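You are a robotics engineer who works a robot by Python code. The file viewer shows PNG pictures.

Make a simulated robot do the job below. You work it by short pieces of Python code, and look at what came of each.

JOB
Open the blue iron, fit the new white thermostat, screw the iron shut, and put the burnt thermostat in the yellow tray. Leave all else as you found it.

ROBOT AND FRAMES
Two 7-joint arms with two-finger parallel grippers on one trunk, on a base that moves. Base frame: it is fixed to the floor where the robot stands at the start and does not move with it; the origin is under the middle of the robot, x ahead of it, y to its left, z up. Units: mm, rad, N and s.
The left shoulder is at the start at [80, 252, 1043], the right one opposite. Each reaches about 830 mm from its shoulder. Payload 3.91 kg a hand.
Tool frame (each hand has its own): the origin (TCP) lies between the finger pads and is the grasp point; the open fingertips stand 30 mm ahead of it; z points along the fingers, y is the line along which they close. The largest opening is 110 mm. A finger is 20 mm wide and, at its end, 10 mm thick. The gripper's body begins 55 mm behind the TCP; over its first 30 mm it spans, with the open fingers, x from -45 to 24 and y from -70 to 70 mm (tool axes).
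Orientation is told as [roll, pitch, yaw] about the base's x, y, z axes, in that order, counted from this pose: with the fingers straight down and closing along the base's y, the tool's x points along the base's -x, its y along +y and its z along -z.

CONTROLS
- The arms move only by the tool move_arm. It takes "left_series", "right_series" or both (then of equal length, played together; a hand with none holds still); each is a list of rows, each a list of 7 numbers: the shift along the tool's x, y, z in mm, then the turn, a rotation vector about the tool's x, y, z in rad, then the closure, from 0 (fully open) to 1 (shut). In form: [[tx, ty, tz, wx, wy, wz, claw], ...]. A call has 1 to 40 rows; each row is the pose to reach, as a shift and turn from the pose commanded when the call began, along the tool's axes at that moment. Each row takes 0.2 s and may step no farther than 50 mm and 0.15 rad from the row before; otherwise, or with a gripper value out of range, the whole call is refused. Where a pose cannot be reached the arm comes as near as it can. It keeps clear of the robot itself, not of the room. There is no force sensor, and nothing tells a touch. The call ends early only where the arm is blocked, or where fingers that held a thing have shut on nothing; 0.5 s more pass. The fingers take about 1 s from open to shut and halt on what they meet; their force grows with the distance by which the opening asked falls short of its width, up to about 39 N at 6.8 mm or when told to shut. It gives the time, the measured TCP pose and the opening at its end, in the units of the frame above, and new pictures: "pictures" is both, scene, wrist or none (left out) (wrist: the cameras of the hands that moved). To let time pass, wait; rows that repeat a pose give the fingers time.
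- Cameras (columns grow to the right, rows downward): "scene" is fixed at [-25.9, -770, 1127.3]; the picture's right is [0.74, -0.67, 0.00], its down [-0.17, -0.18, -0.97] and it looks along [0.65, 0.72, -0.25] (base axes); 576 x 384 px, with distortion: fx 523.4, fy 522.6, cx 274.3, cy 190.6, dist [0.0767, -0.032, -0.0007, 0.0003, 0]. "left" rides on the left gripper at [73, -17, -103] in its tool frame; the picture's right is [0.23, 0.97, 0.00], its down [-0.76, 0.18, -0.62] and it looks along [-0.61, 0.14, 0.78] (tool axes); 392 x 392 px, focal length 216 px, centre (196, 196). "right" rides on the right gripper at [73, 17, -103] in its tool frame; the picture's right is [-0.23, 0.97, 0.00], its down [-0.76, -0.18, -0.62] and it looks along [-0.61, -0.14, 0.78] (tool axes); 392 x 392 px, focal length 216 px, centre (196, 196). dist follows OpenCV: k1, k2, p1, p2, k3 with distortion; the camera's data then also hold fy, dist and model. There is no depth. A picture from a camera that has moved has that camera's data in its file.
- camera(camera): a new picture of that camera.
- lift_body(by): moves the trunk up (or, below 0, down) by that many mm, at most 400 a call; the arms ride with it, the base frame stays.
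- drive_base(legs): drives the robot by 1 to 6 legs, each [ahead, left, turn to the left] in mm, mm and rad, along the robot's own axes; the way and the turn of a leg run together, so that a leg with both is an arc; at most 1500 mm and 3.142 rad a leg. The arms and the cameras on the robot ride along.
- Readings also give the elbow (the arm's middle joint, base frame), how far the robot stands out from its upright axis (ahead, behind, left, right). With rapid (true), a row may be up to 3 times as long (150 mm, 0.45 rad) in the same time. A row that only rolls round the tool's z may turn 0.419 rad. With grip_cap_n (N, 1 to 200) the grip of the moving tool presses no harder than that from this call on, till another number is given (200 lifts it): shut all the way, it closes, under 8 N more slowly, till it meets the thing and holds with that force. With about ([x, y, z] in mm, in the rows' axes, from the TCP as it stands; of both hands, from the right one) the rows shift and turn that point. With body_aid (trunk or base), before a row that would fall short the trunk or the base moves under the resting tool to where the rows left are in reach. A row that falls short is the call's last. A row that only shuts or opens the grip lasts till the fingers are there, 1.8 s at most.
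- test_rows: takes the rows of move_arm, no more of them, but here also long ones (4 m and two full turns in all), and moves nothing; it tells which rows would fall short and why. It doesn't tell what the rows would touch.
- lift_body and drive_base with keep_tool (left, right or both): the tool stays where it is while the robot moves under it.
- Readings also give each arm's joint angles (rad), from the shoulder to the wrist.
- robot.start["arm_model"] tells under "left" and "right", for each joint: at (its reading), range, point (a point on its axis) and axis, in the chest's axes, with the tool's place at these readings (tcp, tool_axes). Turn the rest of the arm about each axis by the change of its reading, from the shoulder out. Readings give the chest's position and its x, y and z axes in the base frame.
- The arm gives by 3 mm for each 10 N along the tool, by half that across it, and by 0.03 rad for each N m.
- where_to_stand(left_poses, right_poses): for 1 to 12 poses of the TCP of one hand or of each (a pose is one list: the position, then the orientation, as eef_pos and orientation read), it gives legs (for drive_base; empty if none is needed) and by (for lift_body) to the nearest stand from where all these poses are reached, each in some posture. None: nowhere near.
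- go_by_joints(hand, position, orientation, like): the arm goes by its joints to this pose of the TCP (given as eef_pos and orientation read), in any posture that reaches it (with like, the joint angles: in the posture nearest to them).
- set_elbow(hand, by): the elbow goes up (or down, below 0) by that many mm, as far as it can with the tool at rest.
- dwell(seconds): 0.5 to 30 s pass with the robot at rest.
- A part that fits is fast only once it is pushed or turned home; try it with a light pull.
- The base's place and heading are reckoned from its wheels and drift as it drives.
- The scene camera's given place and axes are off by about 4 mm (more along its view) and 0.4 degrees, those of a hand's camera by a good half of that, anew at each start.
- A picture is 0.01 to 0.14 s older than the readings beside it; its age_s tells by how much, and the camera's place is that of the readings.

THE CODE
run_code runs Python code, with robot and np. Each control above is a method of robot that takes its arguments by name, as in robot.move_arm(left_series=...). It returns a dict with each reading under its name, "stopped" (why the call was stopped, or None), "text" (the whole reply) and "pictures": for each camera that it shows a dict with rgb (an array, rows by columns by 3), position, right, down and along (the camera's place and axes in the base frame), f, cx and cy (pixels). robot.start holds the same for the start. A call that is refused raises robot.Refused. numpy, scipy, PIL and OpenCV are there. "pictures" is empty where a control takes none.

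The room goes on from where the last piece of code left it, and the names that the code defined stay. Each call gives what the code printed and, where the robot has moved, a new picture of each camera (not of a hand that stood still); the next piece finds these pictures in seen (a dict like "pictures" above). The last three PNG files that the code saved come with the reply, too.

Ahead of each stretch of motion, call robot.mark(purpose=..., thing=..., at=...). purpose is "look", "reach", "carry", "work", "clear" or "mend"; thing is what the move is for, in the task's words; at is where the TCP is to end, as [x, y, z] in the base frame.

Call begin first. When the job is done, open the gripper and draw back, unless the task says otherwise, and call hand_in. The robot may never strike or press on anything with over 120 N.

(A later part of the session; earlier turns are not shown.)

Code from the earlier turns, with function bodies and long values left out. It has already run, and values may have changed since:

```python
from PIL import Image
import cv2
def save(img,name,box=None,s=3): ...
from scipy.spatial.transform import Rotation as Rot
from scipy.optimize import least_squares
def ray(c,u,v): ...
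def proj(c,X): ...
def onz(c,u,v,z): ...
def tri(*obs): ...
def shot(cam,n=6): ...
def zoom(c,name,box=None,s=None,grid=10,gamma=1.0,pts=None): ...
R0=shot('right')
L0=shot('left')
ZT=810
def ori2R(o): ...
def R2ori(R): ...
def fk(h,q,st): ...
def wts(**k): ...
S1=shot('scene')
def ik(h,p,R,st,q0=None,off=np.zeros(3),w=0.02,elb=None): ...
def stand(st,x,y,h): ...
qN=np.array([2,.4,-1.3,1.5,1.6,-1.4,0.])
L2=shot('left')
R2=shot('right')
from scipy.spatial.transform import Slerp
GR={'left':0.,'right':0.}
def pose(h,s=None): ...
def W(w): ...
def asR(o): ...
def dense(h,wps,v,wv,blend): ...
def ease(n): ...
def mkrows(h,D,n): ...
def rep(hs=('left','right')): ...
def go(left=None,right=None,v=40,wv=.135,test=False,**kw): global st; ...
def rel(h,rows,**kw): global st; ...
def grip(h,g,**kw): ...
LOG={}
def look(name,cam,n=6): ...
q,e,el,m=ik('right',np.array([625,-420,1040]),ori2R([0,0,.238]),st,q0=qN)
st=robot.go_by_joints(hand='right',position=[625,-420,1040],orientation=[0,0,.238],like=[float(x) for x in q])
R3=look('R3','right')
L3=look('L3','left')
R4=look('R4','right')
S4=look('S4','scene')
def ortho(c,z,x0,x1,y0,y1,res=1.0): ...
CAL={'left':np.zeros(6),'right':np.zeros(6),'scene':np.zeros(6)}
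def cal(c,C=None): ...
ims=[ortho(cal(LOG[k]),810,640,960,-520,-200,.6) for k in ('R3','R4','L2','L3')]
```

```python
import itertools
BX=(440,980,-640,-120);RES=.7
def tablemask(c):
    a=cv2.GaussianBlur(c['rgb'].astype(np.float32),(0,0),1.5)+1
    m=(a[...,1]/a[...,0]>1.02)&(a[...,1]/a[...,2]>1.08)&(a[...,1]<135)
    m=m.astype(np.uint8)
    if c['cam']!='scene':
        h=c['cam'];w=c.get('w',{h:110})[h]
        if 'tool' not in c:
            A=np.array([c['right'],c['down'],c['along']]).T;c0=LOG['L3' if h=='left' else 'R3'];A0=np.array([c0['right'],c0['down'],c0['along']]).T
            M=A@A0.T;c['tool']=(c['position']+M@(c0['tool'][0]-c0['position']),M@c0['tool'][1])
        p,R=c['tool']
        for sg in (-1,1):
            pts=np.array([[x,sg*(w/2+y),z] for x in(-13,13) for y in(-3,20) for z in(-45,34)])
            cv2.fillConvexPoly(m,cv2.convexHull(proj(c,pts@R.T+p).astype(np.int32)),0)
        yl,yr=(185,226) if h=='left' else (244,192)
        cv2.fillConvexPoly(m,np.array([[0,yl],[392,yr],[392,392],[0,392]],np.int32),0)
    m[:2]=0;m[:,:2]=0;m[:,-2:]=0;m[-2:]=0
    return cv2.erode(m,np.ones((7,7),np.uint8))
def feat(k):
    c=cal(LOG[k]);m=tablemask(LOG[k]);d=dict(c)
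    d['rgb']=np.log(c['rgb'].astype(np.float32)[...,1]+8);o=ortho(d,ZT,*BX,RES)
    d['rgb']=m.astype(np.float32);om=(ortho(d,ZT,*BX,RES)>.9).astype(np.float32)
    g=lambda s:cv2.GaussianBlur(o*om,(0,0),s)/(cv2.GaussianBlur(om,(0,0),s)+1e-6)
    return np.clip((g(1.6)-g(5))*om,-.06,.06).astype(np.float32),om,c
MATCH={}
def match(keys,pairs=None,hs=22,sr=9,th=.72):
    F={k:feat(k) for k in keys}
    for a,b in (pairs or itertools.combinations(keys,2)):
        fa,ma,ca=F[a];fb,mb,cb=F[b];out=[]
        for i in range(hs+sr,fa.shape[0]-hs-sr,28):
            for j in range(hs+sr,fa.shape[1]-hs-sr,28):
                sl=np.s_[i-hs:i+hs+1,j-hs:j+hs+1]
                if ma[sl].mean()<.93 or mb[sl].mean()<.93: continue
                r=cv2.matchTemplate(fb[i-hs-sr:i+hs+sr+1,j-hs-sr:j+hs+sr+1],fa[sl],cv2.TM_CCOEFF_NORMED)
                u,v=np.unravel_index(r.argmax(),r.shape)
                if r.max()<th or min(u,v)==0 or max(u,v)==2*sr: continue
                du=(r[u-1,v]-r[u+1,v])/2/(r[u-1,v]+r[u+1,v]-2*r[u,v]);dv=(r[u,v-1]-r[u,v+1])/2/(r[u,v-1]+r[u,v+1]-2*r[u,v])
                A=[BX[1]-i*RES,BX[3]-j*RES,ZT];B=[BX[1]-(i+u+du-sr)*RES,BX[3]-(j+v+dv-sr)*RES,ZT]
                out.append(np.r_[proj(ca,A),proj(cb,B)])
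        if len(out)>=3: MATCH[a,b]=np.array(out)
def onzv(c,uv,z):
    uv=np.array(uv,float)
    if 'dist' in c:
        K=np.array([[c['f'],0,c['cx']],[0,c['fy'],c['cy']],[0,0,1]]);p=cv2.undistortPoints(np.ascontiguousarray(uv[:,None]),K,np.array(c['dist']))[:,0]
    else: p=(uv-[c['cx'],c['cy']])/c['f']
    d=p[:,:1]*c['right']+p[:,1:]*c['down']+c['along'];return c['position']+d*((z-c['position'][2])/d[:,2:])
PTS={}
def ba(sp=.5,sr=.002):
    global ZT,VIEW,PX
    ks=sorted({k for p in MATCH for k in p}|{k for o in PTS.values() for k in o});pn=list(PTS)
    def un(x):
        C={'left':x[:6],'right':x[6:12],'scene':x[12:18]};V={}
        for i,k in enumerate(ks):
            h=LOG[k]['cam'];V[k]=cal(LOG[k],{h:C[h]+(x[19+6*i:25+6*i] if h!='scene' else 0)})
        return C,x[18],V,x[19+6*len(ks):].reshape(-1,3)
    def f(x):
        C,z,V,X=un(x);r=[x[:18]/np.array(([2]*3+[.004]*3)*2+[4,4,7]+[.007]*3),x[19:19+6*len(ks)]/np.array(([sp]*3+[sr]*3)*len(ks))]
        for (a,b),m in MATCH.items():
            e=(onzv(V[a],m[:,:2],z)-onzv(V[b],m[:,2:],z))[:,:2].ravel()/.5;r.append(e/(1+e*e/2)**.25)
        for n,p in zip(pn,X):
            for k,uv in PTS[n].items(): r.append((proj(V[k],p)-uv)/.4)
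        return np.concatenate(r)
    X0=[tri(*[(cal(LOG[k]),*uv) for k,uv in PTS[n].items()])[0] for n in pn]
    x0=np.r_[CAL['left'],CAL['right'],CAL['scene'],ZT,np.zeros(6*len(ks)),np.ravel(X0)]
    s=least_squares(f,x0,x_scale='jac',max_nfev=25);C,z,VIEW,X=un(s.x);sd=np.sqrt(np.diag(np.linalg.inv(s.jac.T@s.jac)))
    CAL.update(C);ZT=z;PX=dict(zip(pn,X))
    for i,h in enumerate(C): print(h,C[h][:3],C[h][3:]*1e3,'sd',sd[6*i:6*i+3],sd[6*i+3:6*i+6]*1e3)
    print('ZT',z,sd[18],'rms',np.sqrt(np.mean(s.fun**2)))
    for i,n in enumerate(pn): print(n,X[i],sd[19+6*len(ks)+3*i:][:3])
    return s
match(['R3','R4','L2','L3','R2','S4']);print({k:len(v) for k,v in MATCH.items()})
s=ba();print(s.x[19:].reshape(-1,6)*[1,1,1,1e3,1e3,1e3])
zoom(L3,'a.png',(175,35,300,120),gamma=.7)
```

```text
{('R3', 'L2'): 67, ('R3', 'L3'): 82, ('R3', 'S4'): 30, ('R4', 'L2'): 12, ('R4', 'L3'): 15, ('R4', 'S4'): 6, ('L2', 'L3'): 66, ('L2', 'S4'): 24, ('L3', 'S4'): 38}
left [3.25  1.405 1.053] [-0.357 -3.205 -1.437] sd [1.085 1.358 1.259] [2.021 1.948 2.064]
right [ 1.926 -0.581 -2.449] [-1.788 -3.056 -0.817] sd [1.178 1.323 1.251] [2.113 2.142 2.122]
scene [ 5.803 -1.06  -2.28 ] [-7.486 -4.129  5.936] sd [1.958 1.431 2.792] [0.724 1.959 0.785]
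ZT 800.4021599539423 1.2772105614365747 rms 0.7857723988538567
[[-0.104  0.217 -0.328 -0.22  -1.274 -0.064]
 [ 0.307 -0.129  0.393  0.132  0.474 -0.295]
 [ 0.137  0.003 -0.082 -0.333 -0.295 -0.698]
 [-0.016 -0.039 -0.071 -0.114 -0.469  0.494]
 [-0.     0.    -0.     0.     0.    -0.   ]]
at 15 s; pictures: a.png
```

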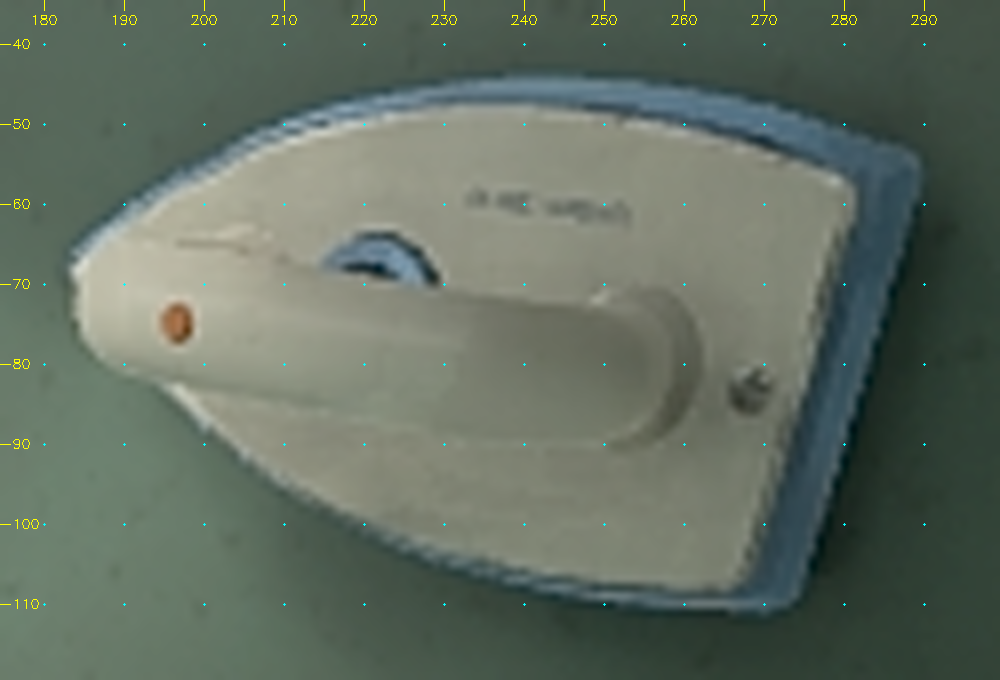

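```python
MATCH.clear();match(['R3','R4','L2','L3','R2','S4']);print({k:len(v) for k,v in MATCH.items()})
PTS['lamp']={'R3':(244.4,71.9),'L3':(196.6,74.9),'S4':(406,211)}
PTS['fs']={'R3':(185.1,68.4),'S4':(443.9,271.2)}
PTS['rs']={'L3':(268.1,83.5),'S4':(342.3,244.5)}
PTS['hf']={'R4':(190.7,114),'S4':(447.3,228.3),'L2':(166.4,141.3)}
s=ba()
c=VIEW['R4']
for n,p in dict(sh=(164.5,0),hf=(190.7,114),l1=(179,124),r1=(208,118),l2=(185,144),r2=(210.5,137),l3=(190,174),r3=(219.5,167),l4=(197,200),r4=(226,193),butt=(212.5,204)).items(): print(n,onz(c,*p,ZT+15))
def tp(c,pts,h=None):
    p,R=c['poses'][h or c['cam']];return proj(cal(c),np.array(pts,float)@R.T+p)
fc=lambda w:[[x,s*(w/2+y),30] for s in(-1,1) for x in(-10,10) for y in (0,10)]
zoom(R4,'a.png',(110,100,290,230),gamma=.6,pts=tp(R4,fc(59.3)))
zoom(S4,'b.png',(410,150,500,240),gamma=.6,pts=tp(S4,fc(59.3),'right'))
```

```text
{('R3', 'R4'): 20, ('R3', 'L2'): 78, ('R3', 'L3'): 89, ('R3', 'R2'): 64, ('R3', 'S4'): 52, ('R4', 'L2'): 18, ('R4', 'L3'): 30, ('R4', 'R2'): 6, ('R4', 'S4'): 14, ('L2', 'L3'): 70, ('L2', 'R2'): 28, ('L2', 'S4'): 28, ('L3', 'R2'): 53, ('L3', 'S4'): 65, ('R2', 'S4'): 36}
left [2.966 1.357 0.276] [-0.382 -2.926 -0.121] sd [1.026 1.302 1.156] [1.768 1.758 1.736]
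right [ 2.074 -1.056 -2.386] [-2.555 -3.7    0.058] sd [1.121 1.284 1.195] [1.501 1.556 1.652]
scene [ 4.75   0.038 -3.62 ] [-7.017 -3.098  6.463] sd [1.557 1.171 1.562] [0.329 1.5   0.532]
ZT 799.3996899265184 1.1412248156820053 rms 0.5819850113466201
lamp [ 585.149 -371.797  909.98 ] [1.388 1.081 1.199]
fs [ 593.636 -431.209  835.73 ] [1.448 1.131 1.293]
rs [ 570.773 -269.947  835.42 ] [1.459 1.154 1.311]
hf [ 830.524 -300.023  809.61 ] [1.616 1.178 1.413]
sh [ 754.778 -316.915  814.4  ]
hf [ 828.939 -300.061  814.4  ]
l1 [ 837.9  -310.68  814.4 ]
r1 [ 832.287 -284.757  814.4  ]
l2 [ 857.229 -305.719  814.4  ]
r2 [ 849.953 -281.661  814.4  ]
l3 [ 891.187 -301.237  814.4  ]
r3 [ 882.324 -270.778  814.4  ]
l4 [ 926.722 -293.456  814.4  ]
r4 [ 916.087 -260.896  814.4  ]
butt [ 932.601 -275.189  814.4  ]
at 15 s; pictures: a.png, b.png
```

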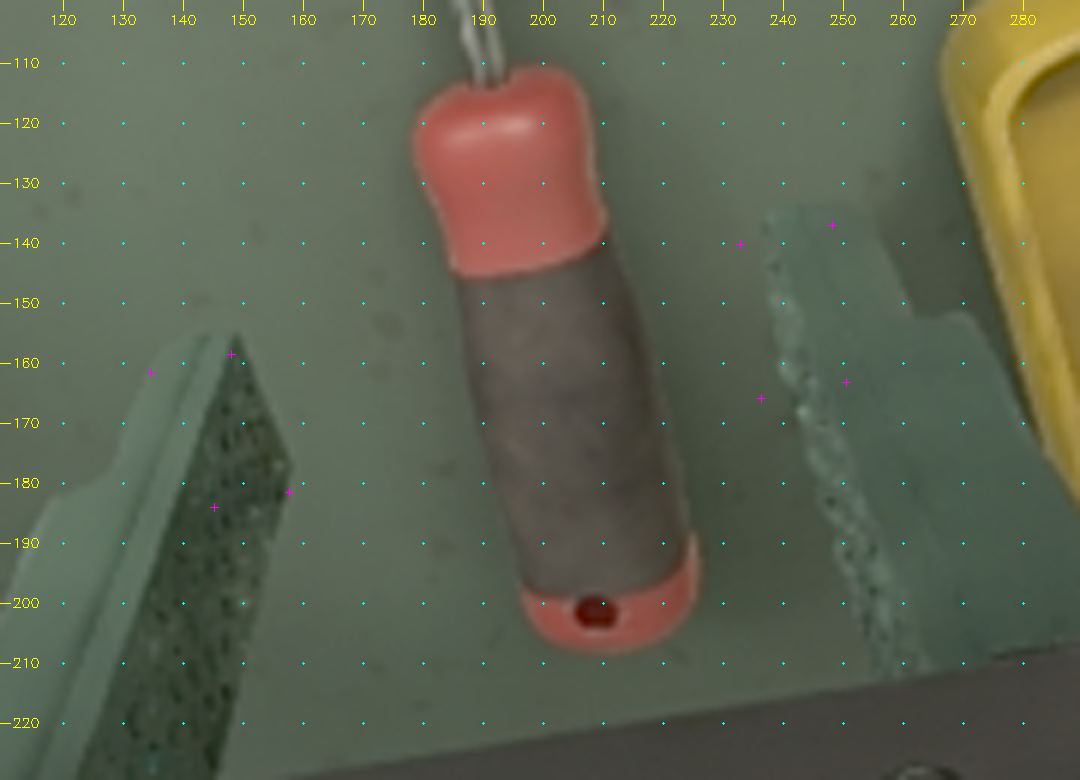

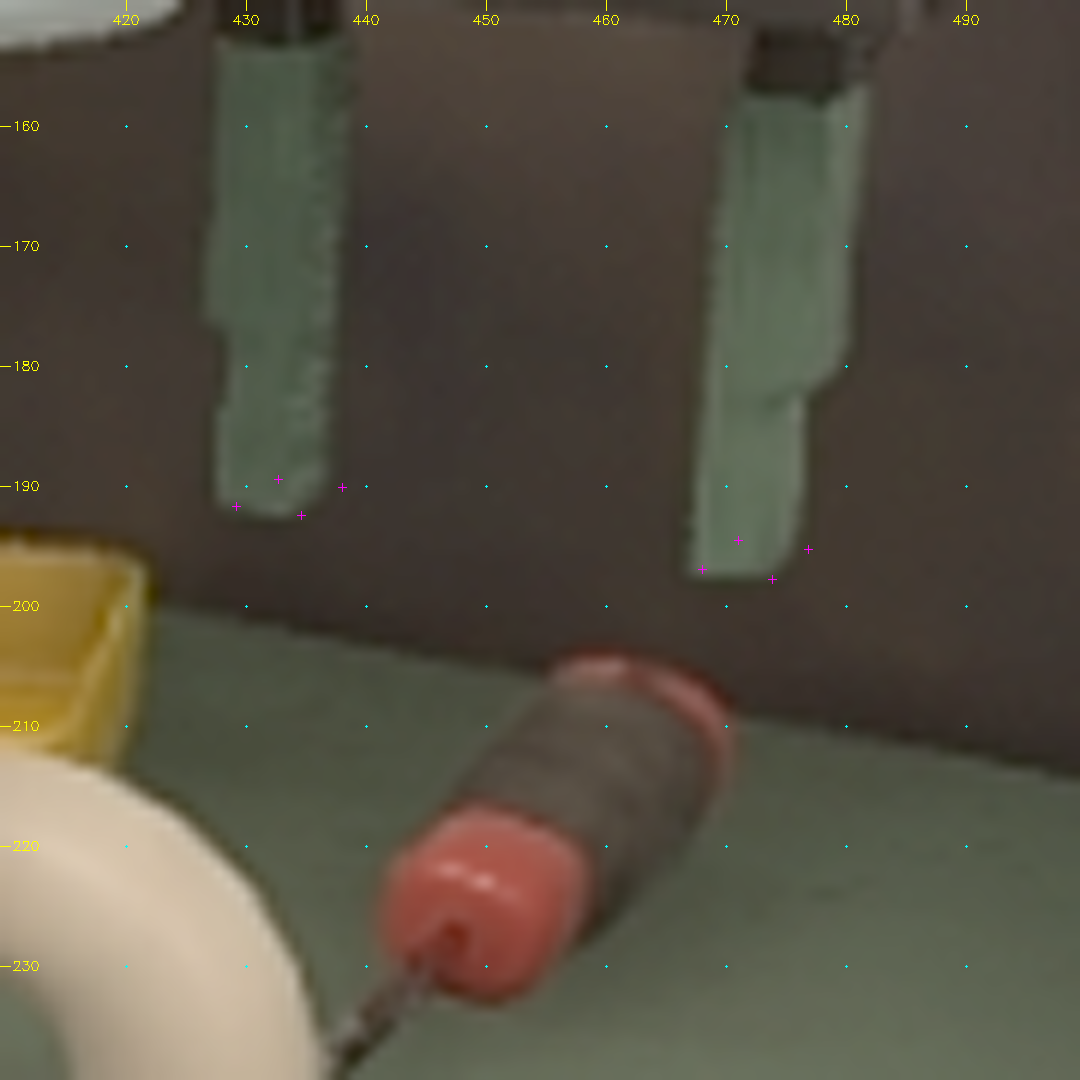

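```python
def tiles(items,name,half=20,s=13,gamma=.6,cols=2):
    out=[]
    for it in items:
        c,(u,v)=it[:2];u=int(np.clip(u,half,c['rgb'].shape[1]-half));v=int(np.clip(v,half,c['rgb'].shape[0]-half))
        zoom(c,'/tmp/t.png',(u-half,v-half,u+half,v+half),s=s,grid=5,gamma=gamma,pts=it[2] if len(it)>2 else None);out.append(np.array(Image.open('/tmp/t.png')))
    while len(out)%cols: out.append(out[0]*0)
    Image.fromarray(np.vstack([np.hstack(out[i:i+cols]) for i in range(0,len(out),cols)])).save(name)
tiles([(R0,(115,172)),(R3,(285,138)),(R4,(148,166)),(R4,(245,148))],'a.png')
tiles([(L0,(103,138)),(L0,(275,175)),(L3,(145,147)),(L3,(243,167))],'b.png')
```

```text
at 15 s; pictures: a.png, t.png, b.png
```

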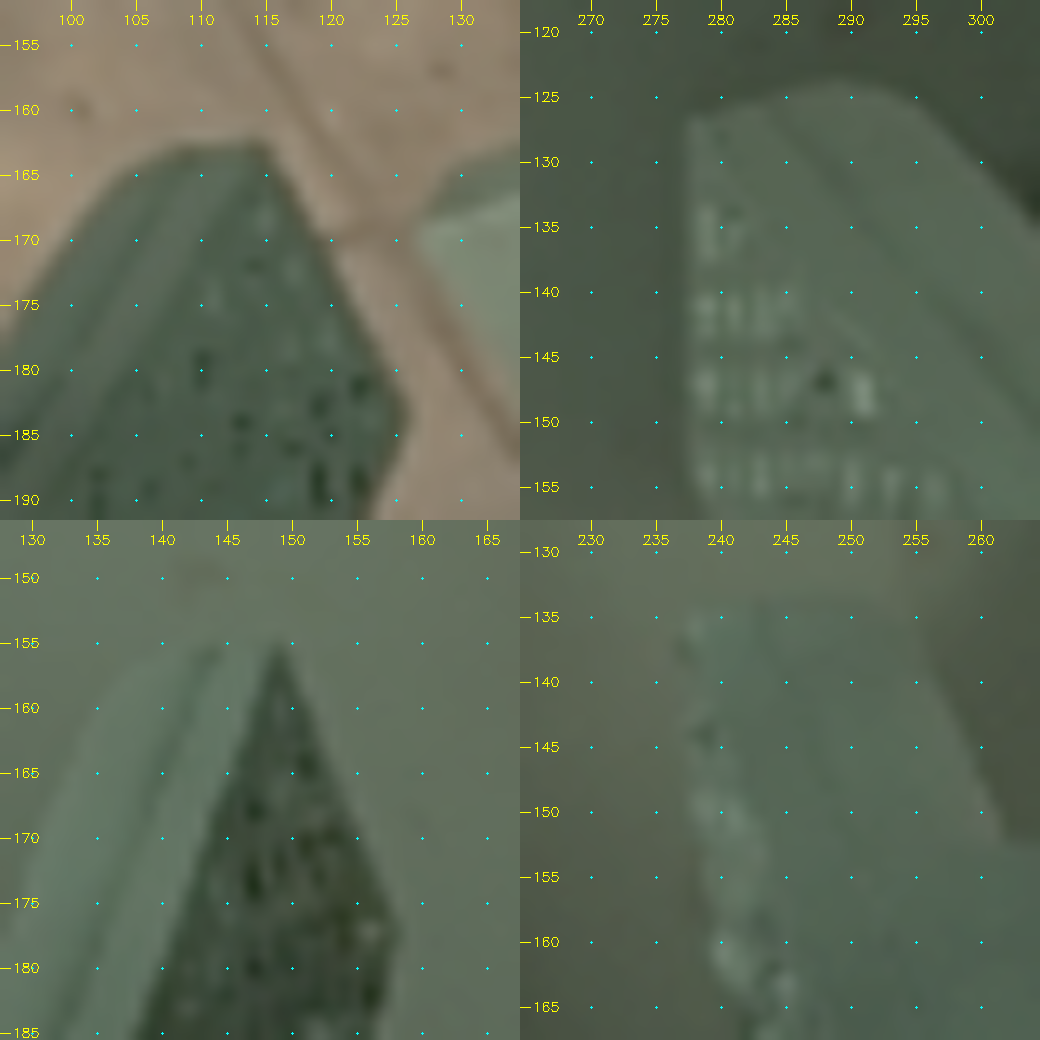

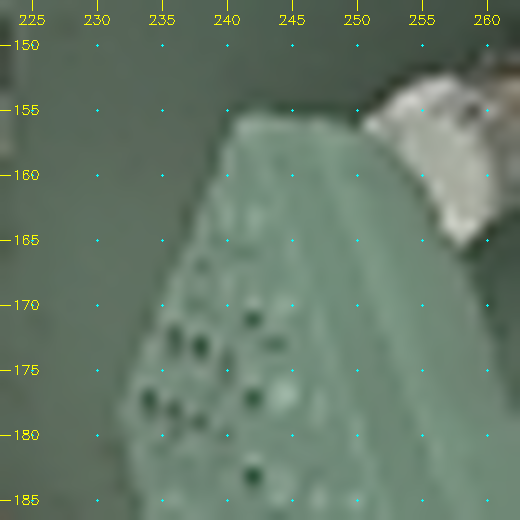

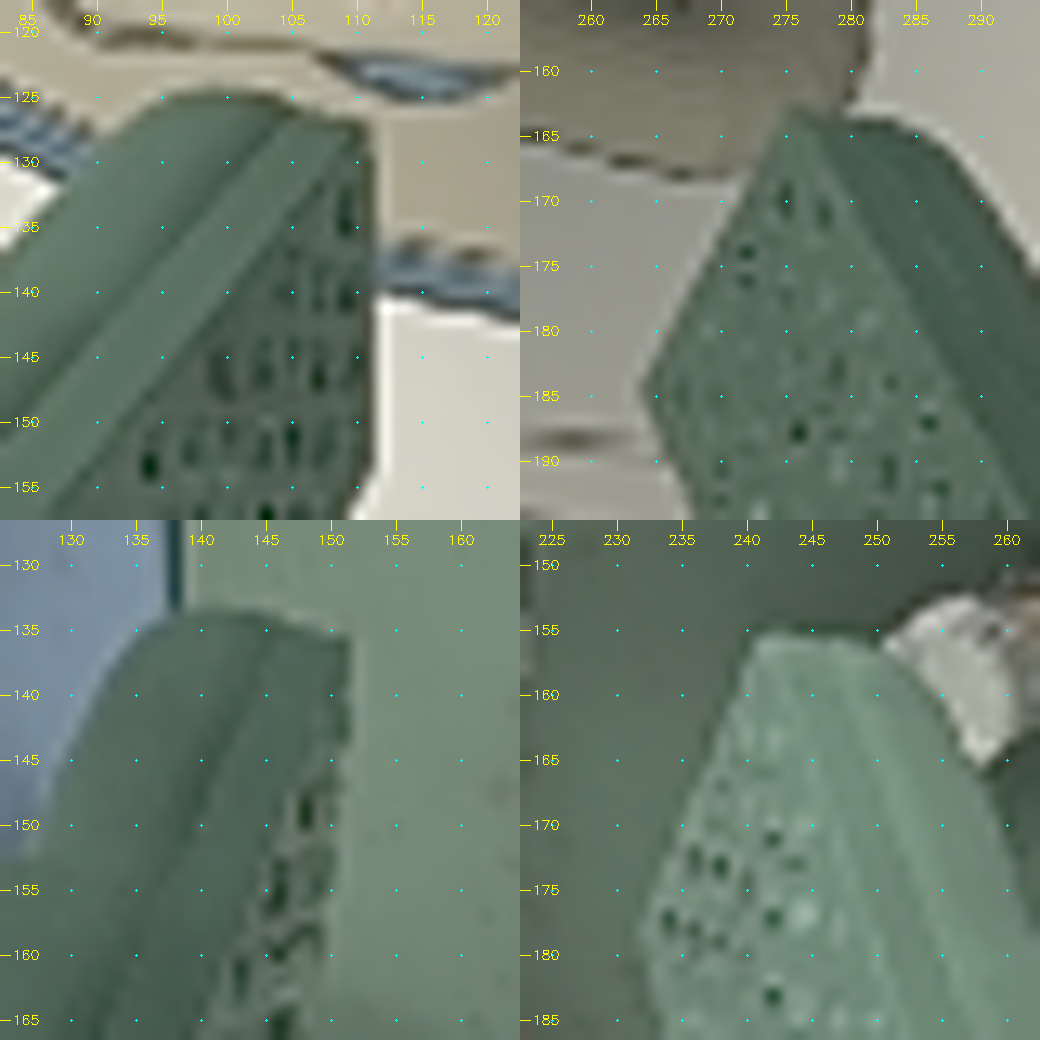

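```python
import io,os
def tiles(items,name,half=20,s=13,gamma=.6,cols=2):
    out=[]
    for it in items:
        c,(u,v)=it[:2];u=int(np.clip(u,half,c['rgb'].shape[1]-half));v=int(np.clip(v,half,c['rgb'].shape[0]-half))
        zoom(c,'t.bmp',(u-half,v-half,u+half,v+half),s=s,grid=5,gamma=gamma,pts=it[2] if len(it)>2 else None);out.append(np.array(Image.open('t.bmp')))
    while len(out)%cols: out.append(out[0]*0)
    Image.fromarray(np.vstack([np.hstack(out[i:i+cols]) for i in range(0,len(out),cols)])).save(name)
def mount(c):
    p,R=c['tool'];d=dict(c);d['position']=R.T@(c['position']-p)
    for a in('right','down','along'):d[a]=R.T@c[a]
    return d
for k in ('R3','R4','L3'): m=mount(LOG[k]);print(k,m['position'],m['along'],m['right'])
MNT={'right':mount(R3),'left':mount(L3)}
MNT['right']['position']=(MNT['right']['position']+mount(R4)['position'])/2
# hand, opening, x sign, y sign, u, v
FING=[('right',110,1,-1,114.8,162.1),('right',110,-1,-1,126.5,184),('right',110,1,1,277.4,126.4),('right',110,-1,1,277.5,153.5),('right',59.3,1,-1,149,154.6),('right',59.3,-1,-1,158.6,177.5),('right',59.3,1,1,236.8,135),
('left',110,1,-1,111.3,126.9),('left',110,-1,-1,111.6,153.7),('left',110,1,1,275.2,162.2),('left',110,-1,1,263.5,184.3),('left',59.4,1,-1,151.9,135.5),('left',59.4,1,1,240.9,155),('left',59.4,-1,1,231.4,178)]
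EXTRA=[]
def ba(sp=.5,sr=.002,quiet=False):
    global ZT,VIEW,PX
    ks=sorted({k for p in MATCH for k in p}|{k for o in PTS.values() for k in o});pn=list(PTS)
    def un(x):
        C={'left':x[:6],'right':x[6:12],'scene':x[12:18]};V={}
        for i,k in enumerate(ks):
            h=LOG[k]['cam'];V[k]=cal(LOG[k],{h:C[h]+(x[22+6*i:28+6*i] if h!='scene' else 0)})
        return C,x[18],V,x[22+6*len(ks):].reshape(-1,3)
    def f(x):
        C,z,V,X=un(x);r=[x[:18]/np.array(([2]*3+[.004]*3)*2+[4,4,7]+[.007]*3),x[19:22]/[.5,1,.5],x[22:22+6*len(ks)]/np.array(([sp]*3+[sr]*3)*len(ks))]
        M={h:cal(MNT[h],C) for h in MNT}
        for h,w,sx,sy,u,v in FING: r.append((proj(M[h],[sx*(10+x[19]),sy*(w/2+x[20]),30+x[21]])-[u,v])/.4)
        for (a,b),m in MATCH.items():
            e=(onzv(V[a],m[:,:2],z)-onzv(V[b],m[:,2:],z))[:,:2].ravel()/.6;r.append(e/(1+e*e/2)**.25)
        for n,p in zip(pn,X):
            for k,uv in PTS[n].items(): r.append((proj(V[k],p)-uv)/.4)
        return np.concatenate(r)
    X0=[tri(*[(cal(LOG[k]),*uv) for k,uv in PTS[n].items()])[0] for n in pn]
    x0=np.r_[CAL['left'],CAL['right'],CAL['scene'],ZT,0,0,0,np.zeros(6*len(ks)),np.ravel(X0)]
    s=least_squares(f,x0,x_scale='jac',max_nfev=15);C,z,VIEW,X=un(s.x);sd=np.sqrt(np.diag(np.linalg.inv(s.jac.T@s.jac)))
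    CAL.update(C);ZT=z;PX=dict(zip(pn,X))
    for i,h in enumerate(C): print(h,C[h][:3],C[h][3:]*1e3,'sd',sd[6*i:6*i+3],sd[6*i+3:6*i+6]*1e3)
    print('ZT',z,sd[18],'finger',s.x[19:22],'rms',np.sqrt(np.mean(s.fun**2)))
    for i,n in enumerate(pn): print(n,X[i],sd[22+6*len(ks)+3*i:][:3])
    if not quiet:
        for k,v in zip(ks,s.x[22:22+6*len(ks)].reshape(-1,6)): print('  ',k,v*[1,1,1,1e3,1e3,1e3])
    return s
s=ba();print(s.fun[22+36:22+36+28]*.4)
c=VIEW['R4']
for n,p in dict(sh=(164.5,0,6),hf=(190.7,114,12),l1=(179,124,13),r1=(208,118,13),l2=(185,144,14),r2=(210.5,137,14),l3=(190,174,16),r3=(219.5,167,16),l4=(197,200,18),r4=(226,193,18),butt=(212.5,204,19)).items(): print(n,onz(c,*p[:2],ZT+p[2]))
print('hole',tri((c,209,201.5),(VIEW['L2'],168.4,183)))
tiles([(R3,(250,165)),(L3,(222,155)),(L2,(161,90)),(L3,(215,205))],'a.png')
```

```text
R3 [  72.279   17.963 -101.264] [-0.607 -0.143  0.782] [-0.227  0.974  0.002]
R4 [  72.478   17.353 -102.636] [-0.605 -0.141  0.783] [-0.228  0.974 -0.   ]
L3 [  73.544  -16.727 -102.547] [-0.607  0.14   0.782] [0.226 0.974 0.   ]
left [1.001 2.039 1.609] [-1.229 -2.995 -1.417] sd [0.289 0.392 0.712] [1.734 1.65  1.322]
right [ 0.428  1.625 -0.375] [-3.355 -3.568  0.435] sd [0.256 0.375 0.716] [1.505 1.441 1.258]
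scene [ 7.909  0.188 -4.227] [-7.116 -3.28   6.122] sd [1.083 0.85  1.123] [0.375 1.238 0.467]
ZT 798.8205663807005 0.8363296168863164 finger [-0.282  0.532 -0.08 ] rms 0.5190611600478293
lamp [ 588.082 -373.563  909.626] [0.539 0.45  0.933]
fs [ 596.67  -433.063  835.192] [0.654 0.517 1.041]
rs [ 573.538 -271.631  834.91 ] [0.728 0.671 1.064]
hf [ 833.946 -301.55   809.012] [0.769 0.507 1.186]
   L2 [-0.087  0.735 -0.293 -1.772 -1.532  0.131]
   L3 [ 0.328  0.048  0.507 -0.187  0.966  0.889]
   R2 [ 0.307  0.016  0.218  0.075  0.758 -0.567]
   R3 [-0.177 -0.657 -0.721  0.677 -0.977 -1.803]
   R4 [-0.106 -0.1    0.115  0.263 -0.239  0.183]
   S4 [ 0.  0. -0. -0.  0. -0.]
[-0.209  0.132 -0.204  0.03   0.189 -0.084  0.25  -0.139 -0.081 -0.263 -0.022  0.182  0.376 -0.007 -0.111  0.033  0.337 -0.046 -0.074  0.038 -0.062
 -0.105  0.023 -0.078 -0.278  0.105 -0.131  0.001]
sh [ 757.444 -319.545  804.821]
hf [ 833.321 -301.656  810.821]
l1 [ 842.085 -312.382  811.821]
r1 [ 836.383 -286.124  811.821]
l2 [ 861.198 -307.289  812.821]
r2 [ 853.85  -283.044  812.821]
l3 [ 894.141 -302.686  814.821]
r3 [ 885.283 -272.304  814.821]
l4 [ 927.94  -294.917  816.821]
r4 [ 917.425 -262.775  816.821]
butt [ 932.881 -276.98   817.821]
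hole (array([ 918.034, -282.483,  831.309]), array([0.251, 0.251]))
at 15 s; pictures: a.png
```

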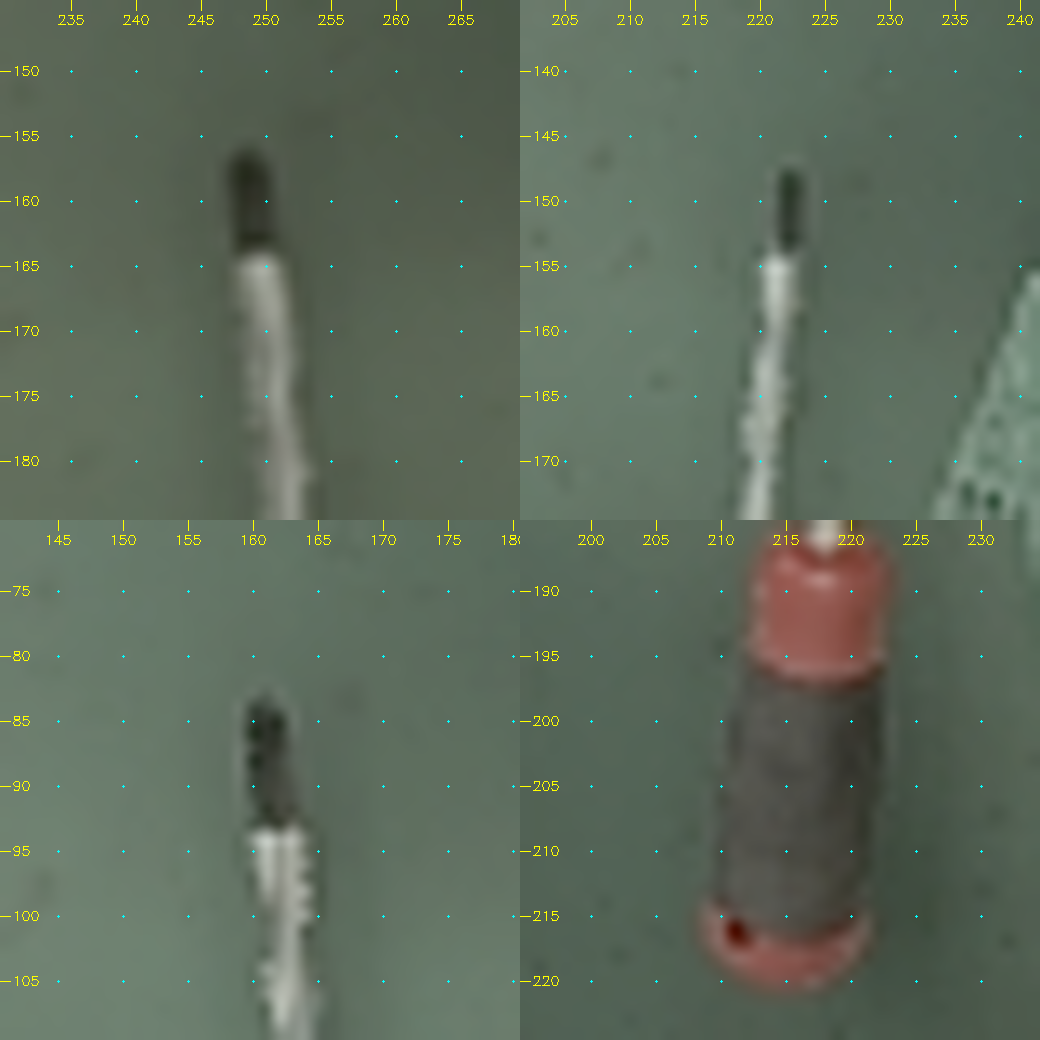

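```python
V=VIEW
tip0,e=tri((V['R3'],248.5,156),(V['L3'],222.5,147.3),(V['L2'],160.8,83));print(tip0,e)
b0,e=tri((V['R3'],249.3,164.1),(V['L3'],221.6,154),(V['L2'],161.9,93.3));print(b0,e)
hf0,e=tri((V['R4'],190.7,114),(V['S4'],447.3,228.3),(V['L3'],218,187.5));print(hf0,e)
print(tri((V['R4'],211,196),(V['L3'],214.7,215),(V['S4'],461.5,212.5),(V['L2'],170.5,180.5)))
d=hf0-tip0;print(np.linalg.norm(d),np.arctan2(d[1],d[0]),np.arcsin(d[2]/np.linalg.norm(d)))
r=robot.camera(camera='right');print(r.keys(),r['pictures']['right']['position'],R4['position'])
```

```text
[ 733.624 -326.286  804.721] [0.234 0.416 0.199]
[ 749.284 -322.408  805.982] [0.176 0.192 0.285]
[ 835.29  -300.864  809.083] [1.585 1.03  2.182]
(array([ 921.262, -279.435,  816.143]), array([0.945, 1.141, 0.117, 0.438]))
104.88639189889739 0.2450295776642928 0.04159227176757169
dict_keys(['stopped', 'text', 'taken', 'pictures']) [ 769.1 -297.  1006. ] [ 769.1 -297.  1006. ]
at 15 s; pictures: none, as the robot has not moved
```

```python
RD=ori2R([0,-.06,.245]);hfD=np.array([834,-301.3,810.2]);PD=hfD-RD[:,0]*22-RD[:,2]*21.5;print(PD)
robot.mark(purpose='reach',thing='screwdriver',at=PD.tolist())
go(right=[(PD,RD,W(50))],v=25)
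grip('right',1.)
R5=look('R5','right')
zoom(R5,'a.png',(60,0,392,250),gamma=.7)
```

```text
[ 854.054 -296.286  832.981]
t 16.1 right [855.0, -295.9, 832.9] [0.002, -0.053, 0.235] w 49.9 q [1.89, 0.03, -1.74, 0.827, 1.553, -1.302, 0.578] el [617.4, -495.3, 1090.4]
t 16.9 right [853.8, -296.2, 833.1] [0.001, -0.057, 0.237] w 27.8 q [1.888, 0.03, -1.74, 0.831, 1.552, -1.302, 0.579] el [617.4, -495.3, 1090.4]
at 17 s; pictures: scene, right, a.png
```

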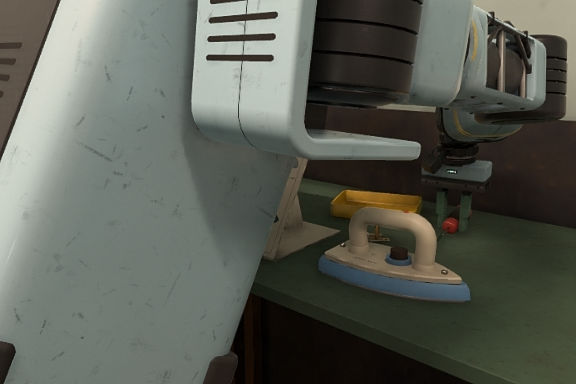

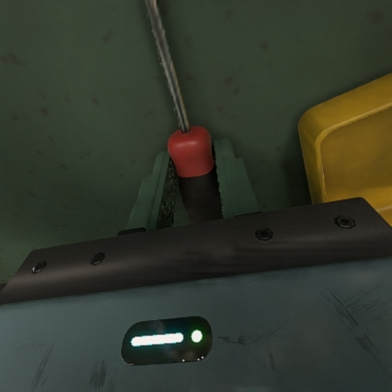

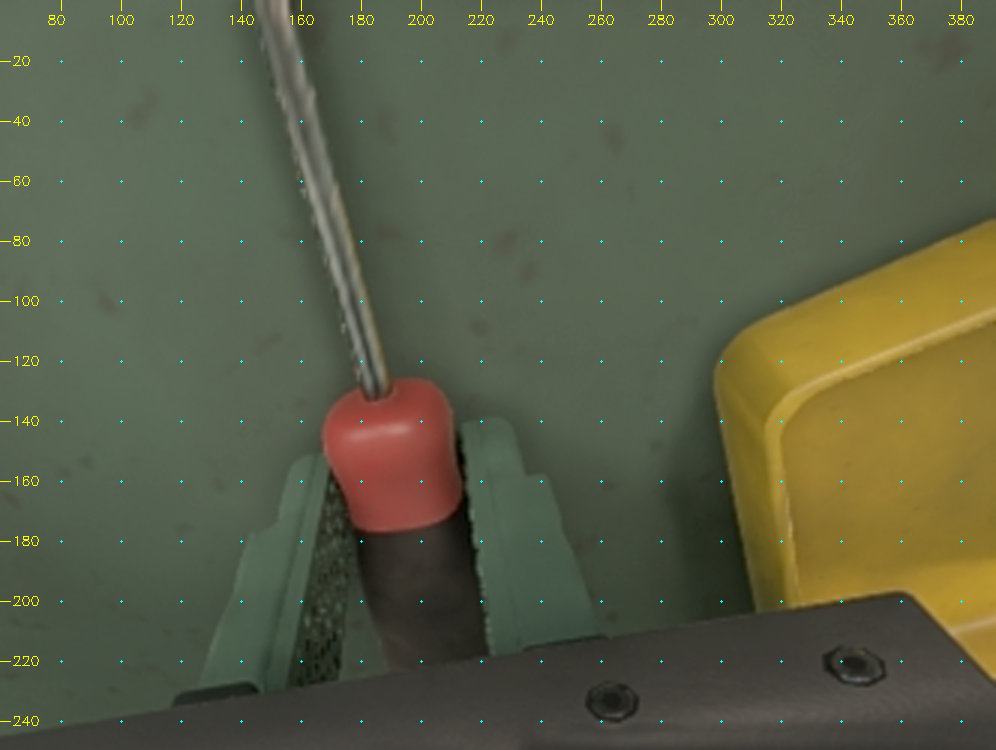

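```python
PICK=pose('right')
H=np.array([690,-420,1010.]);RH=ori2R([0,-np.pi/4,np.pi/2]);RLH=ori2R([-np.pi/4,0,0])
LH=H+RH@[-50,0,21.5];Lpre=LH-RLH[:,2]*80
print(ik('right',H,RH,st),ik('left',LH,RLH,st))
robot.mark(purpose='carry',thing='screwdriver',at=H.tolist())
go(right=[(PD+[-5,0,45],None),(H,RH)],left=[(Lpre,RLH,W(54))])
L6=look('L6','left');R6=look('R6','right');S6=look('S6','scene')
ax=[[x,0,21.5] for x in (125,109,70,22,0,-50,-82)]
zoom(L6,'a.png',(110,50,290,230),gamma=.7,pts=tp(L6,ax,'right'))
zoom(R6,'b.png',(60,0,392,250),gamma=.7,pts=tp(R6,ax))
```

```text
(array([ 1.581,  0.957, -0.994,  1.968,  1.887, -1.22 , -0.676]), np.float64(3.279039624610603e-06), array([ 485.133, -770.959, 1064.513]), np.float64(0.5454680780733401)) (array([ 1.822,  0.27 , -1.254,  1.727,  1.541, -1.081,  1.387]), np.float64(2.8864014105294327e-06), array([ 610.894,   51.965, 1083.02 ]), np.float64(0.6719029605677841))
STOPPED: stopped in row 12 (left hand): the arm was blocked; the commanded pose is now the measured one
t 20.5 left [662.4, -277.7, 1120.1] [-0.729, -0.022, 0.003] w 56.6 q [1.913, 0.478, -1.07, 1.93, 1.703, -1.3, 1.447] el [595.7, 119.9, 1123.1]
t 20.5 right [740.8, -380.1, 968.6] [0.124, -0.561, 1.08] w 27.8 q [1.95, 0.799, -1.524, 1.862, 1.674, -1.026, -0.098] el [538.5, -735.6, 1128.0]
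at 20 s; pictures: scene, right, left, a.png, b.png
```

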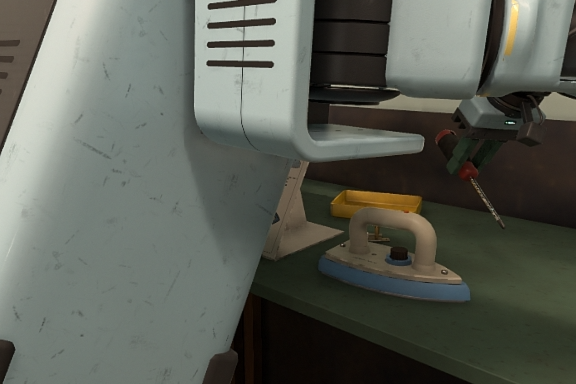

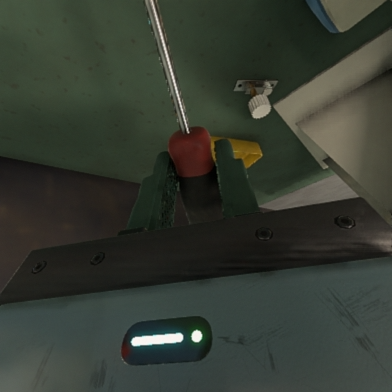

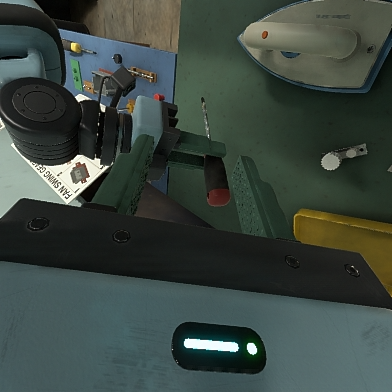

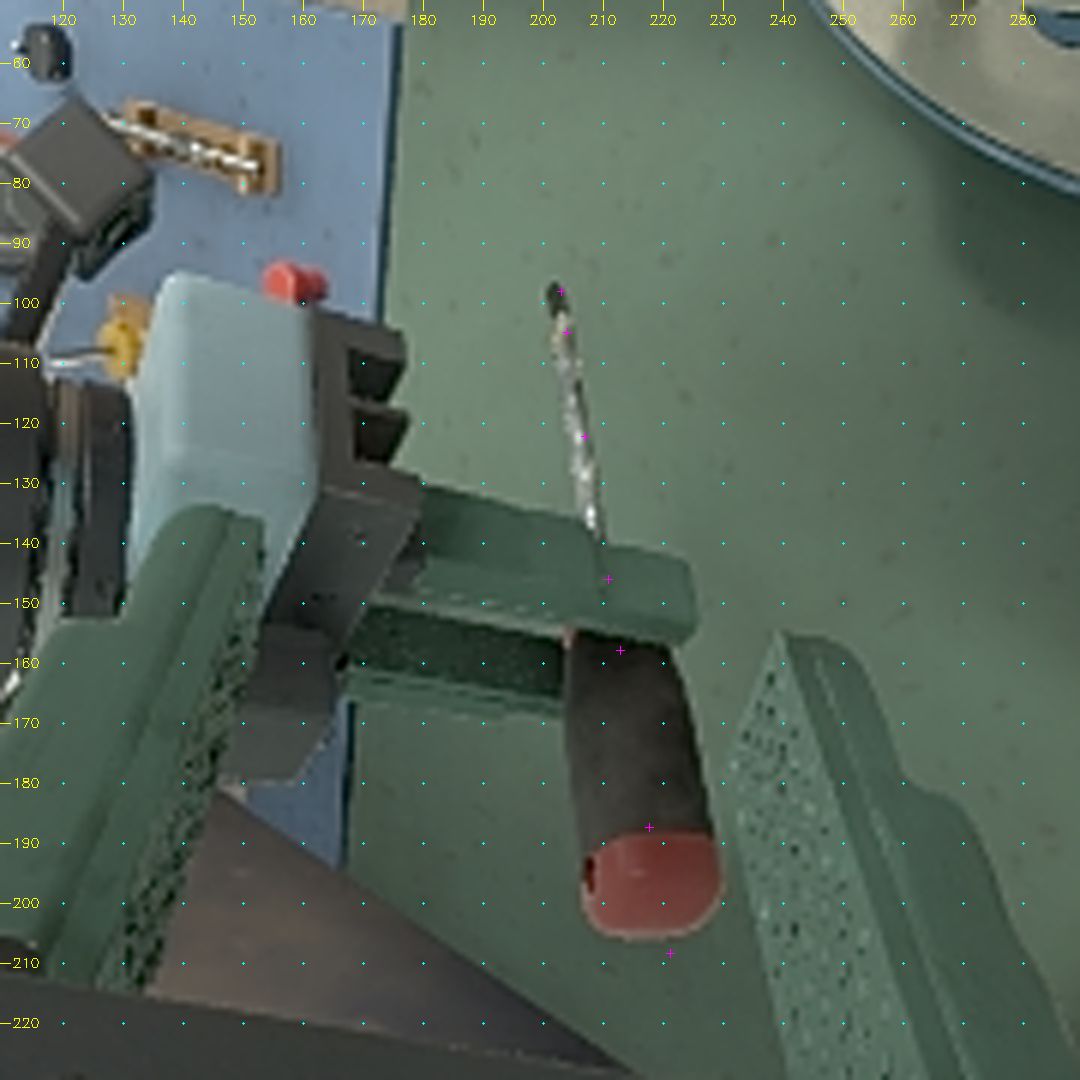

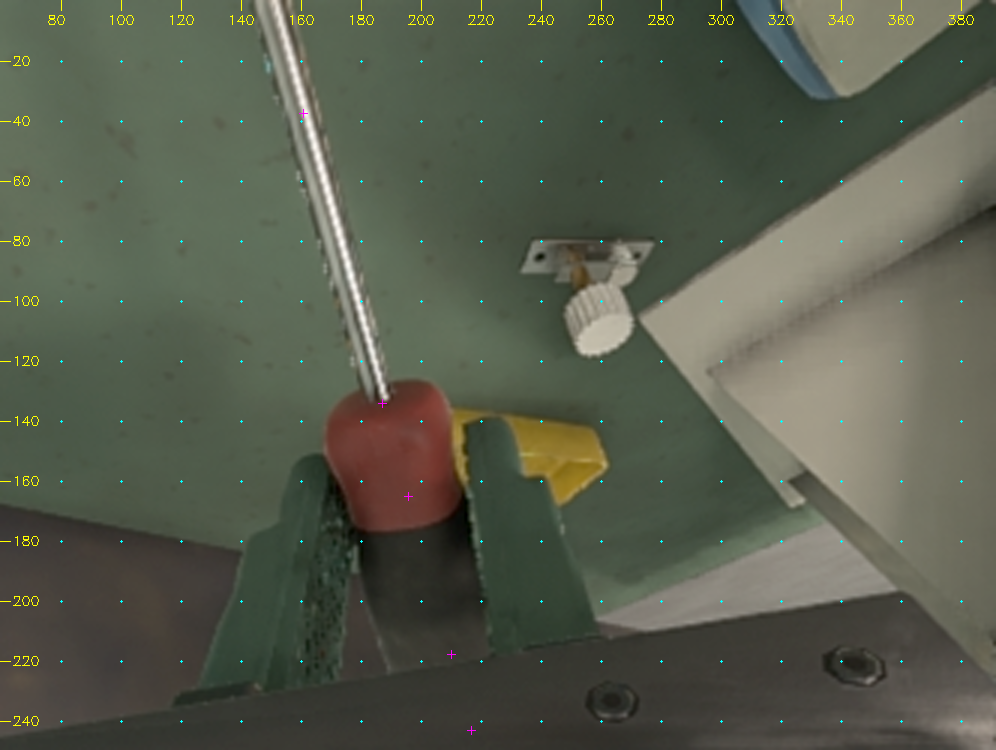

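```python
print(st['text'])
print(fk('left',st['left_joint angles'],st)[2])
a=np.hstack([S4['rgb'][150:280,240:360],S6['rgb'][150:280,240:360]]);zoom(a,'a.png',gamma=.6,grid=0)
c=cal(R6);print('cardfoot now',onz(c,272,106,ZT+1),'before',onz(VIEW['L2'],259.3,82.5,ZT+1))
S1['cam']='scene';c=cal(S1)
a=onz(c,273.5,260.5,ZT);b=onz(c,340,230,ZT);a2=onz(c,125,211.5,ZT);n=np.cross(b-a,[0,0,1])
o,d=ray(c,330.5,91);t=o+d*((a-o)@n)/(d@n);print('card',a,b,a2,'top',t,t+a2-a)
```

```text
clock: 20.5
left_eef_pos: [662.4, -277.7, 1120.1]
left_orientation: [-0.729, -0.022, 0.003]
left_width: 56.6
left_joint angles: [1.913, 0.478, -1.07, 1.93, 1.703, -1.3, 1.447]
left_elbow: [595.7, 119.9, 1123.1]
right_eef_pos: [740.8, -380.1, 968.6]
right_orientation: [0.124, -0.561, 1.08]
right_width: 27.8
right_joint angles: [1.95, 0.799, -1.524, 1.862, 1.674, -1.026, -0.098]
right_elbow: [538.5, -735.6, 1128.0]
left joints allow a turn about the tool's z of: [4.363, -1.571]
right joints allow a turn about the tool's z of: [3.142, -2.793]
trunk travel left (down, up): [-407.0, 107.0]
robot x, y, heading: [223.4, -264.8, 0.002]
stands out: [570.0, 288.0, 454.0, 537.0]
chest position: [268.3, -263.0, 1153.5]
chest axes: [[0.8985, -0.0009, -0.439], [0.0011, 1.0, 0.0004], [0.439, -0.0008, 0.8985]]
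stopped in row 12 (left hand): the arm was blocked; the commanded pose is now the measured one
[[ 286.47   -81.018 1144.793]
 [ 286.547  -11.018 1144.821]
 [ 374.709   34.868 1134.906]
 [ 593.947  118.343 1124.732]
 [ 634.785   35.432 1169.668]
 [ 658.781 -150.719 1261.341]
 [ 659.915 -187.302 1220.359]]
cardfoot now [ 698.942 -163.249  799.821] before [ 695.834 -161.627  799.821]
card [ 508.429 -181.702  798.821] [ 702.854 -154.907  798.821] [458.454 239.514 798.821] top [ 661.168 -160.652 1062.68 ] [ 611.193  260.563 1062.68 ]
at 20 s; pictures: a.png
```

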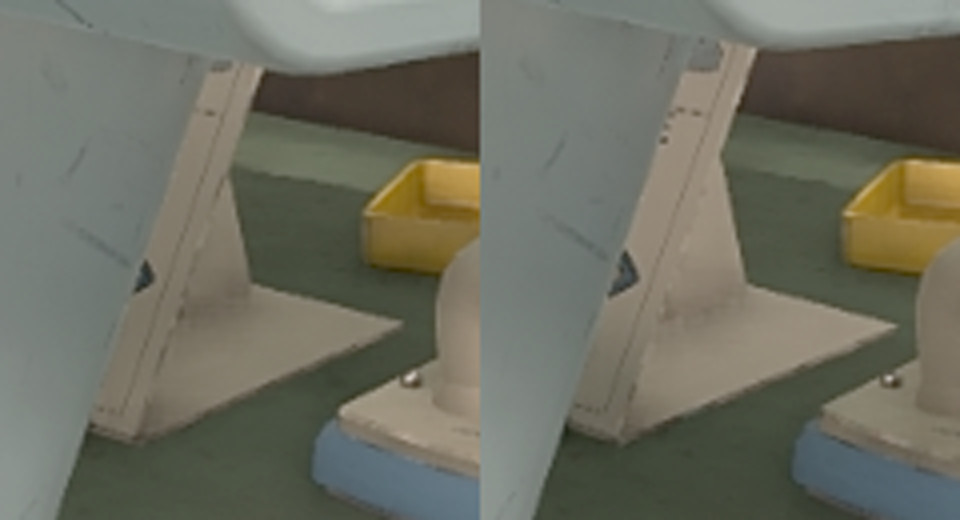

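```python
robot.mark(purpose='mend',thing='left elbow clear of the instruction card',at=st['left_eef_pos'])
st=robot.set_elbow(hand='left',by=140);rep()
```

```text
t 22.1 left [662.8, -277.6, 1120.5] [-0.729, -0.022, 0.003] w 56.6 q [2.452, 0.564, -1.709, 1.929, 2.122, -0.826, 1.257] el [556.8, 143.3, 1262.0]
t 22.1 right [741.2, -379.7, 968.6] [0.124, -0.557, 1.078] w 27.8 q [1.953, 0.801, -1.522, 1.864, 1.676, -1.03, -0.096] el [541.3, -731.3, 1125.0]
at 22 s; pictures: scene
```

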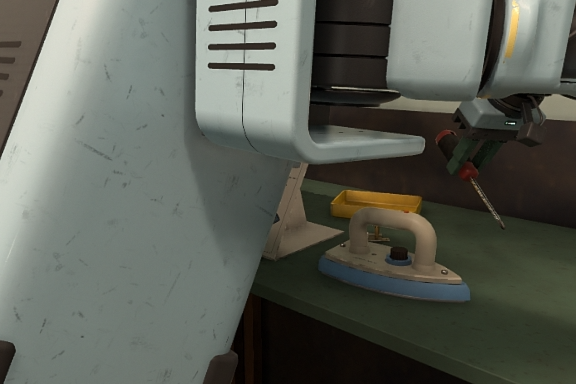

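```python
GR['left']=W(56.6);GR['right']=1.
TL=.68
H=np.array([690,-420,1015.]);RH=ori2R([0,-(np.pi/2-TL),np.pi/2]);RLH=ori2R([-TL,0,0])
LH=H+RH@[-48,0,21];Lpre=LH-RLH[:,2]*78;print(LH,Lpre)
robot.mark(purpose='carry',thing='screwdriver',at=H.tolist())
go(right=[(H,RH)],left=[(Lpre,RLH)])
L7=look('L7','left');R7=look('R7','right');S7=look('S7','scene')
ax=[[x,0,21.5] for x in (125,109,70,22,0,-50,-78)]
zoom(L7,'a.png',(130,70,270,210),gamma=.7,pts=tp(L7,ax,'right'))
zoom(S7,'b.png',(420,80,560,220),gamma=.7,pts=tp(S7,ax,'right'))
```

```text
[ 690.    -373.489 1039.119] [ 690.    -324.443 1099.77 ]
t 23.7 left [690.3, -323.0, 1098.4] [-0.679, -0.003, 0.002] w 56.6 q [2.402, 0.386, -1.73, 1.742, 2.119, -0.848, 1.234] el [585.4, 88.3, 1257.0]
t 23.7 right [689.5, -420.7, 1013.7] [-0.002, -0.894, 1.574] w 27.8 q [1.772, 1.045, -1.293, 1.958, 2.098, -1.0, -0.841] el [476.6, -787.1, 1104.8]
at 24 s; pictures: scene, right, left, a.png, b.png
```

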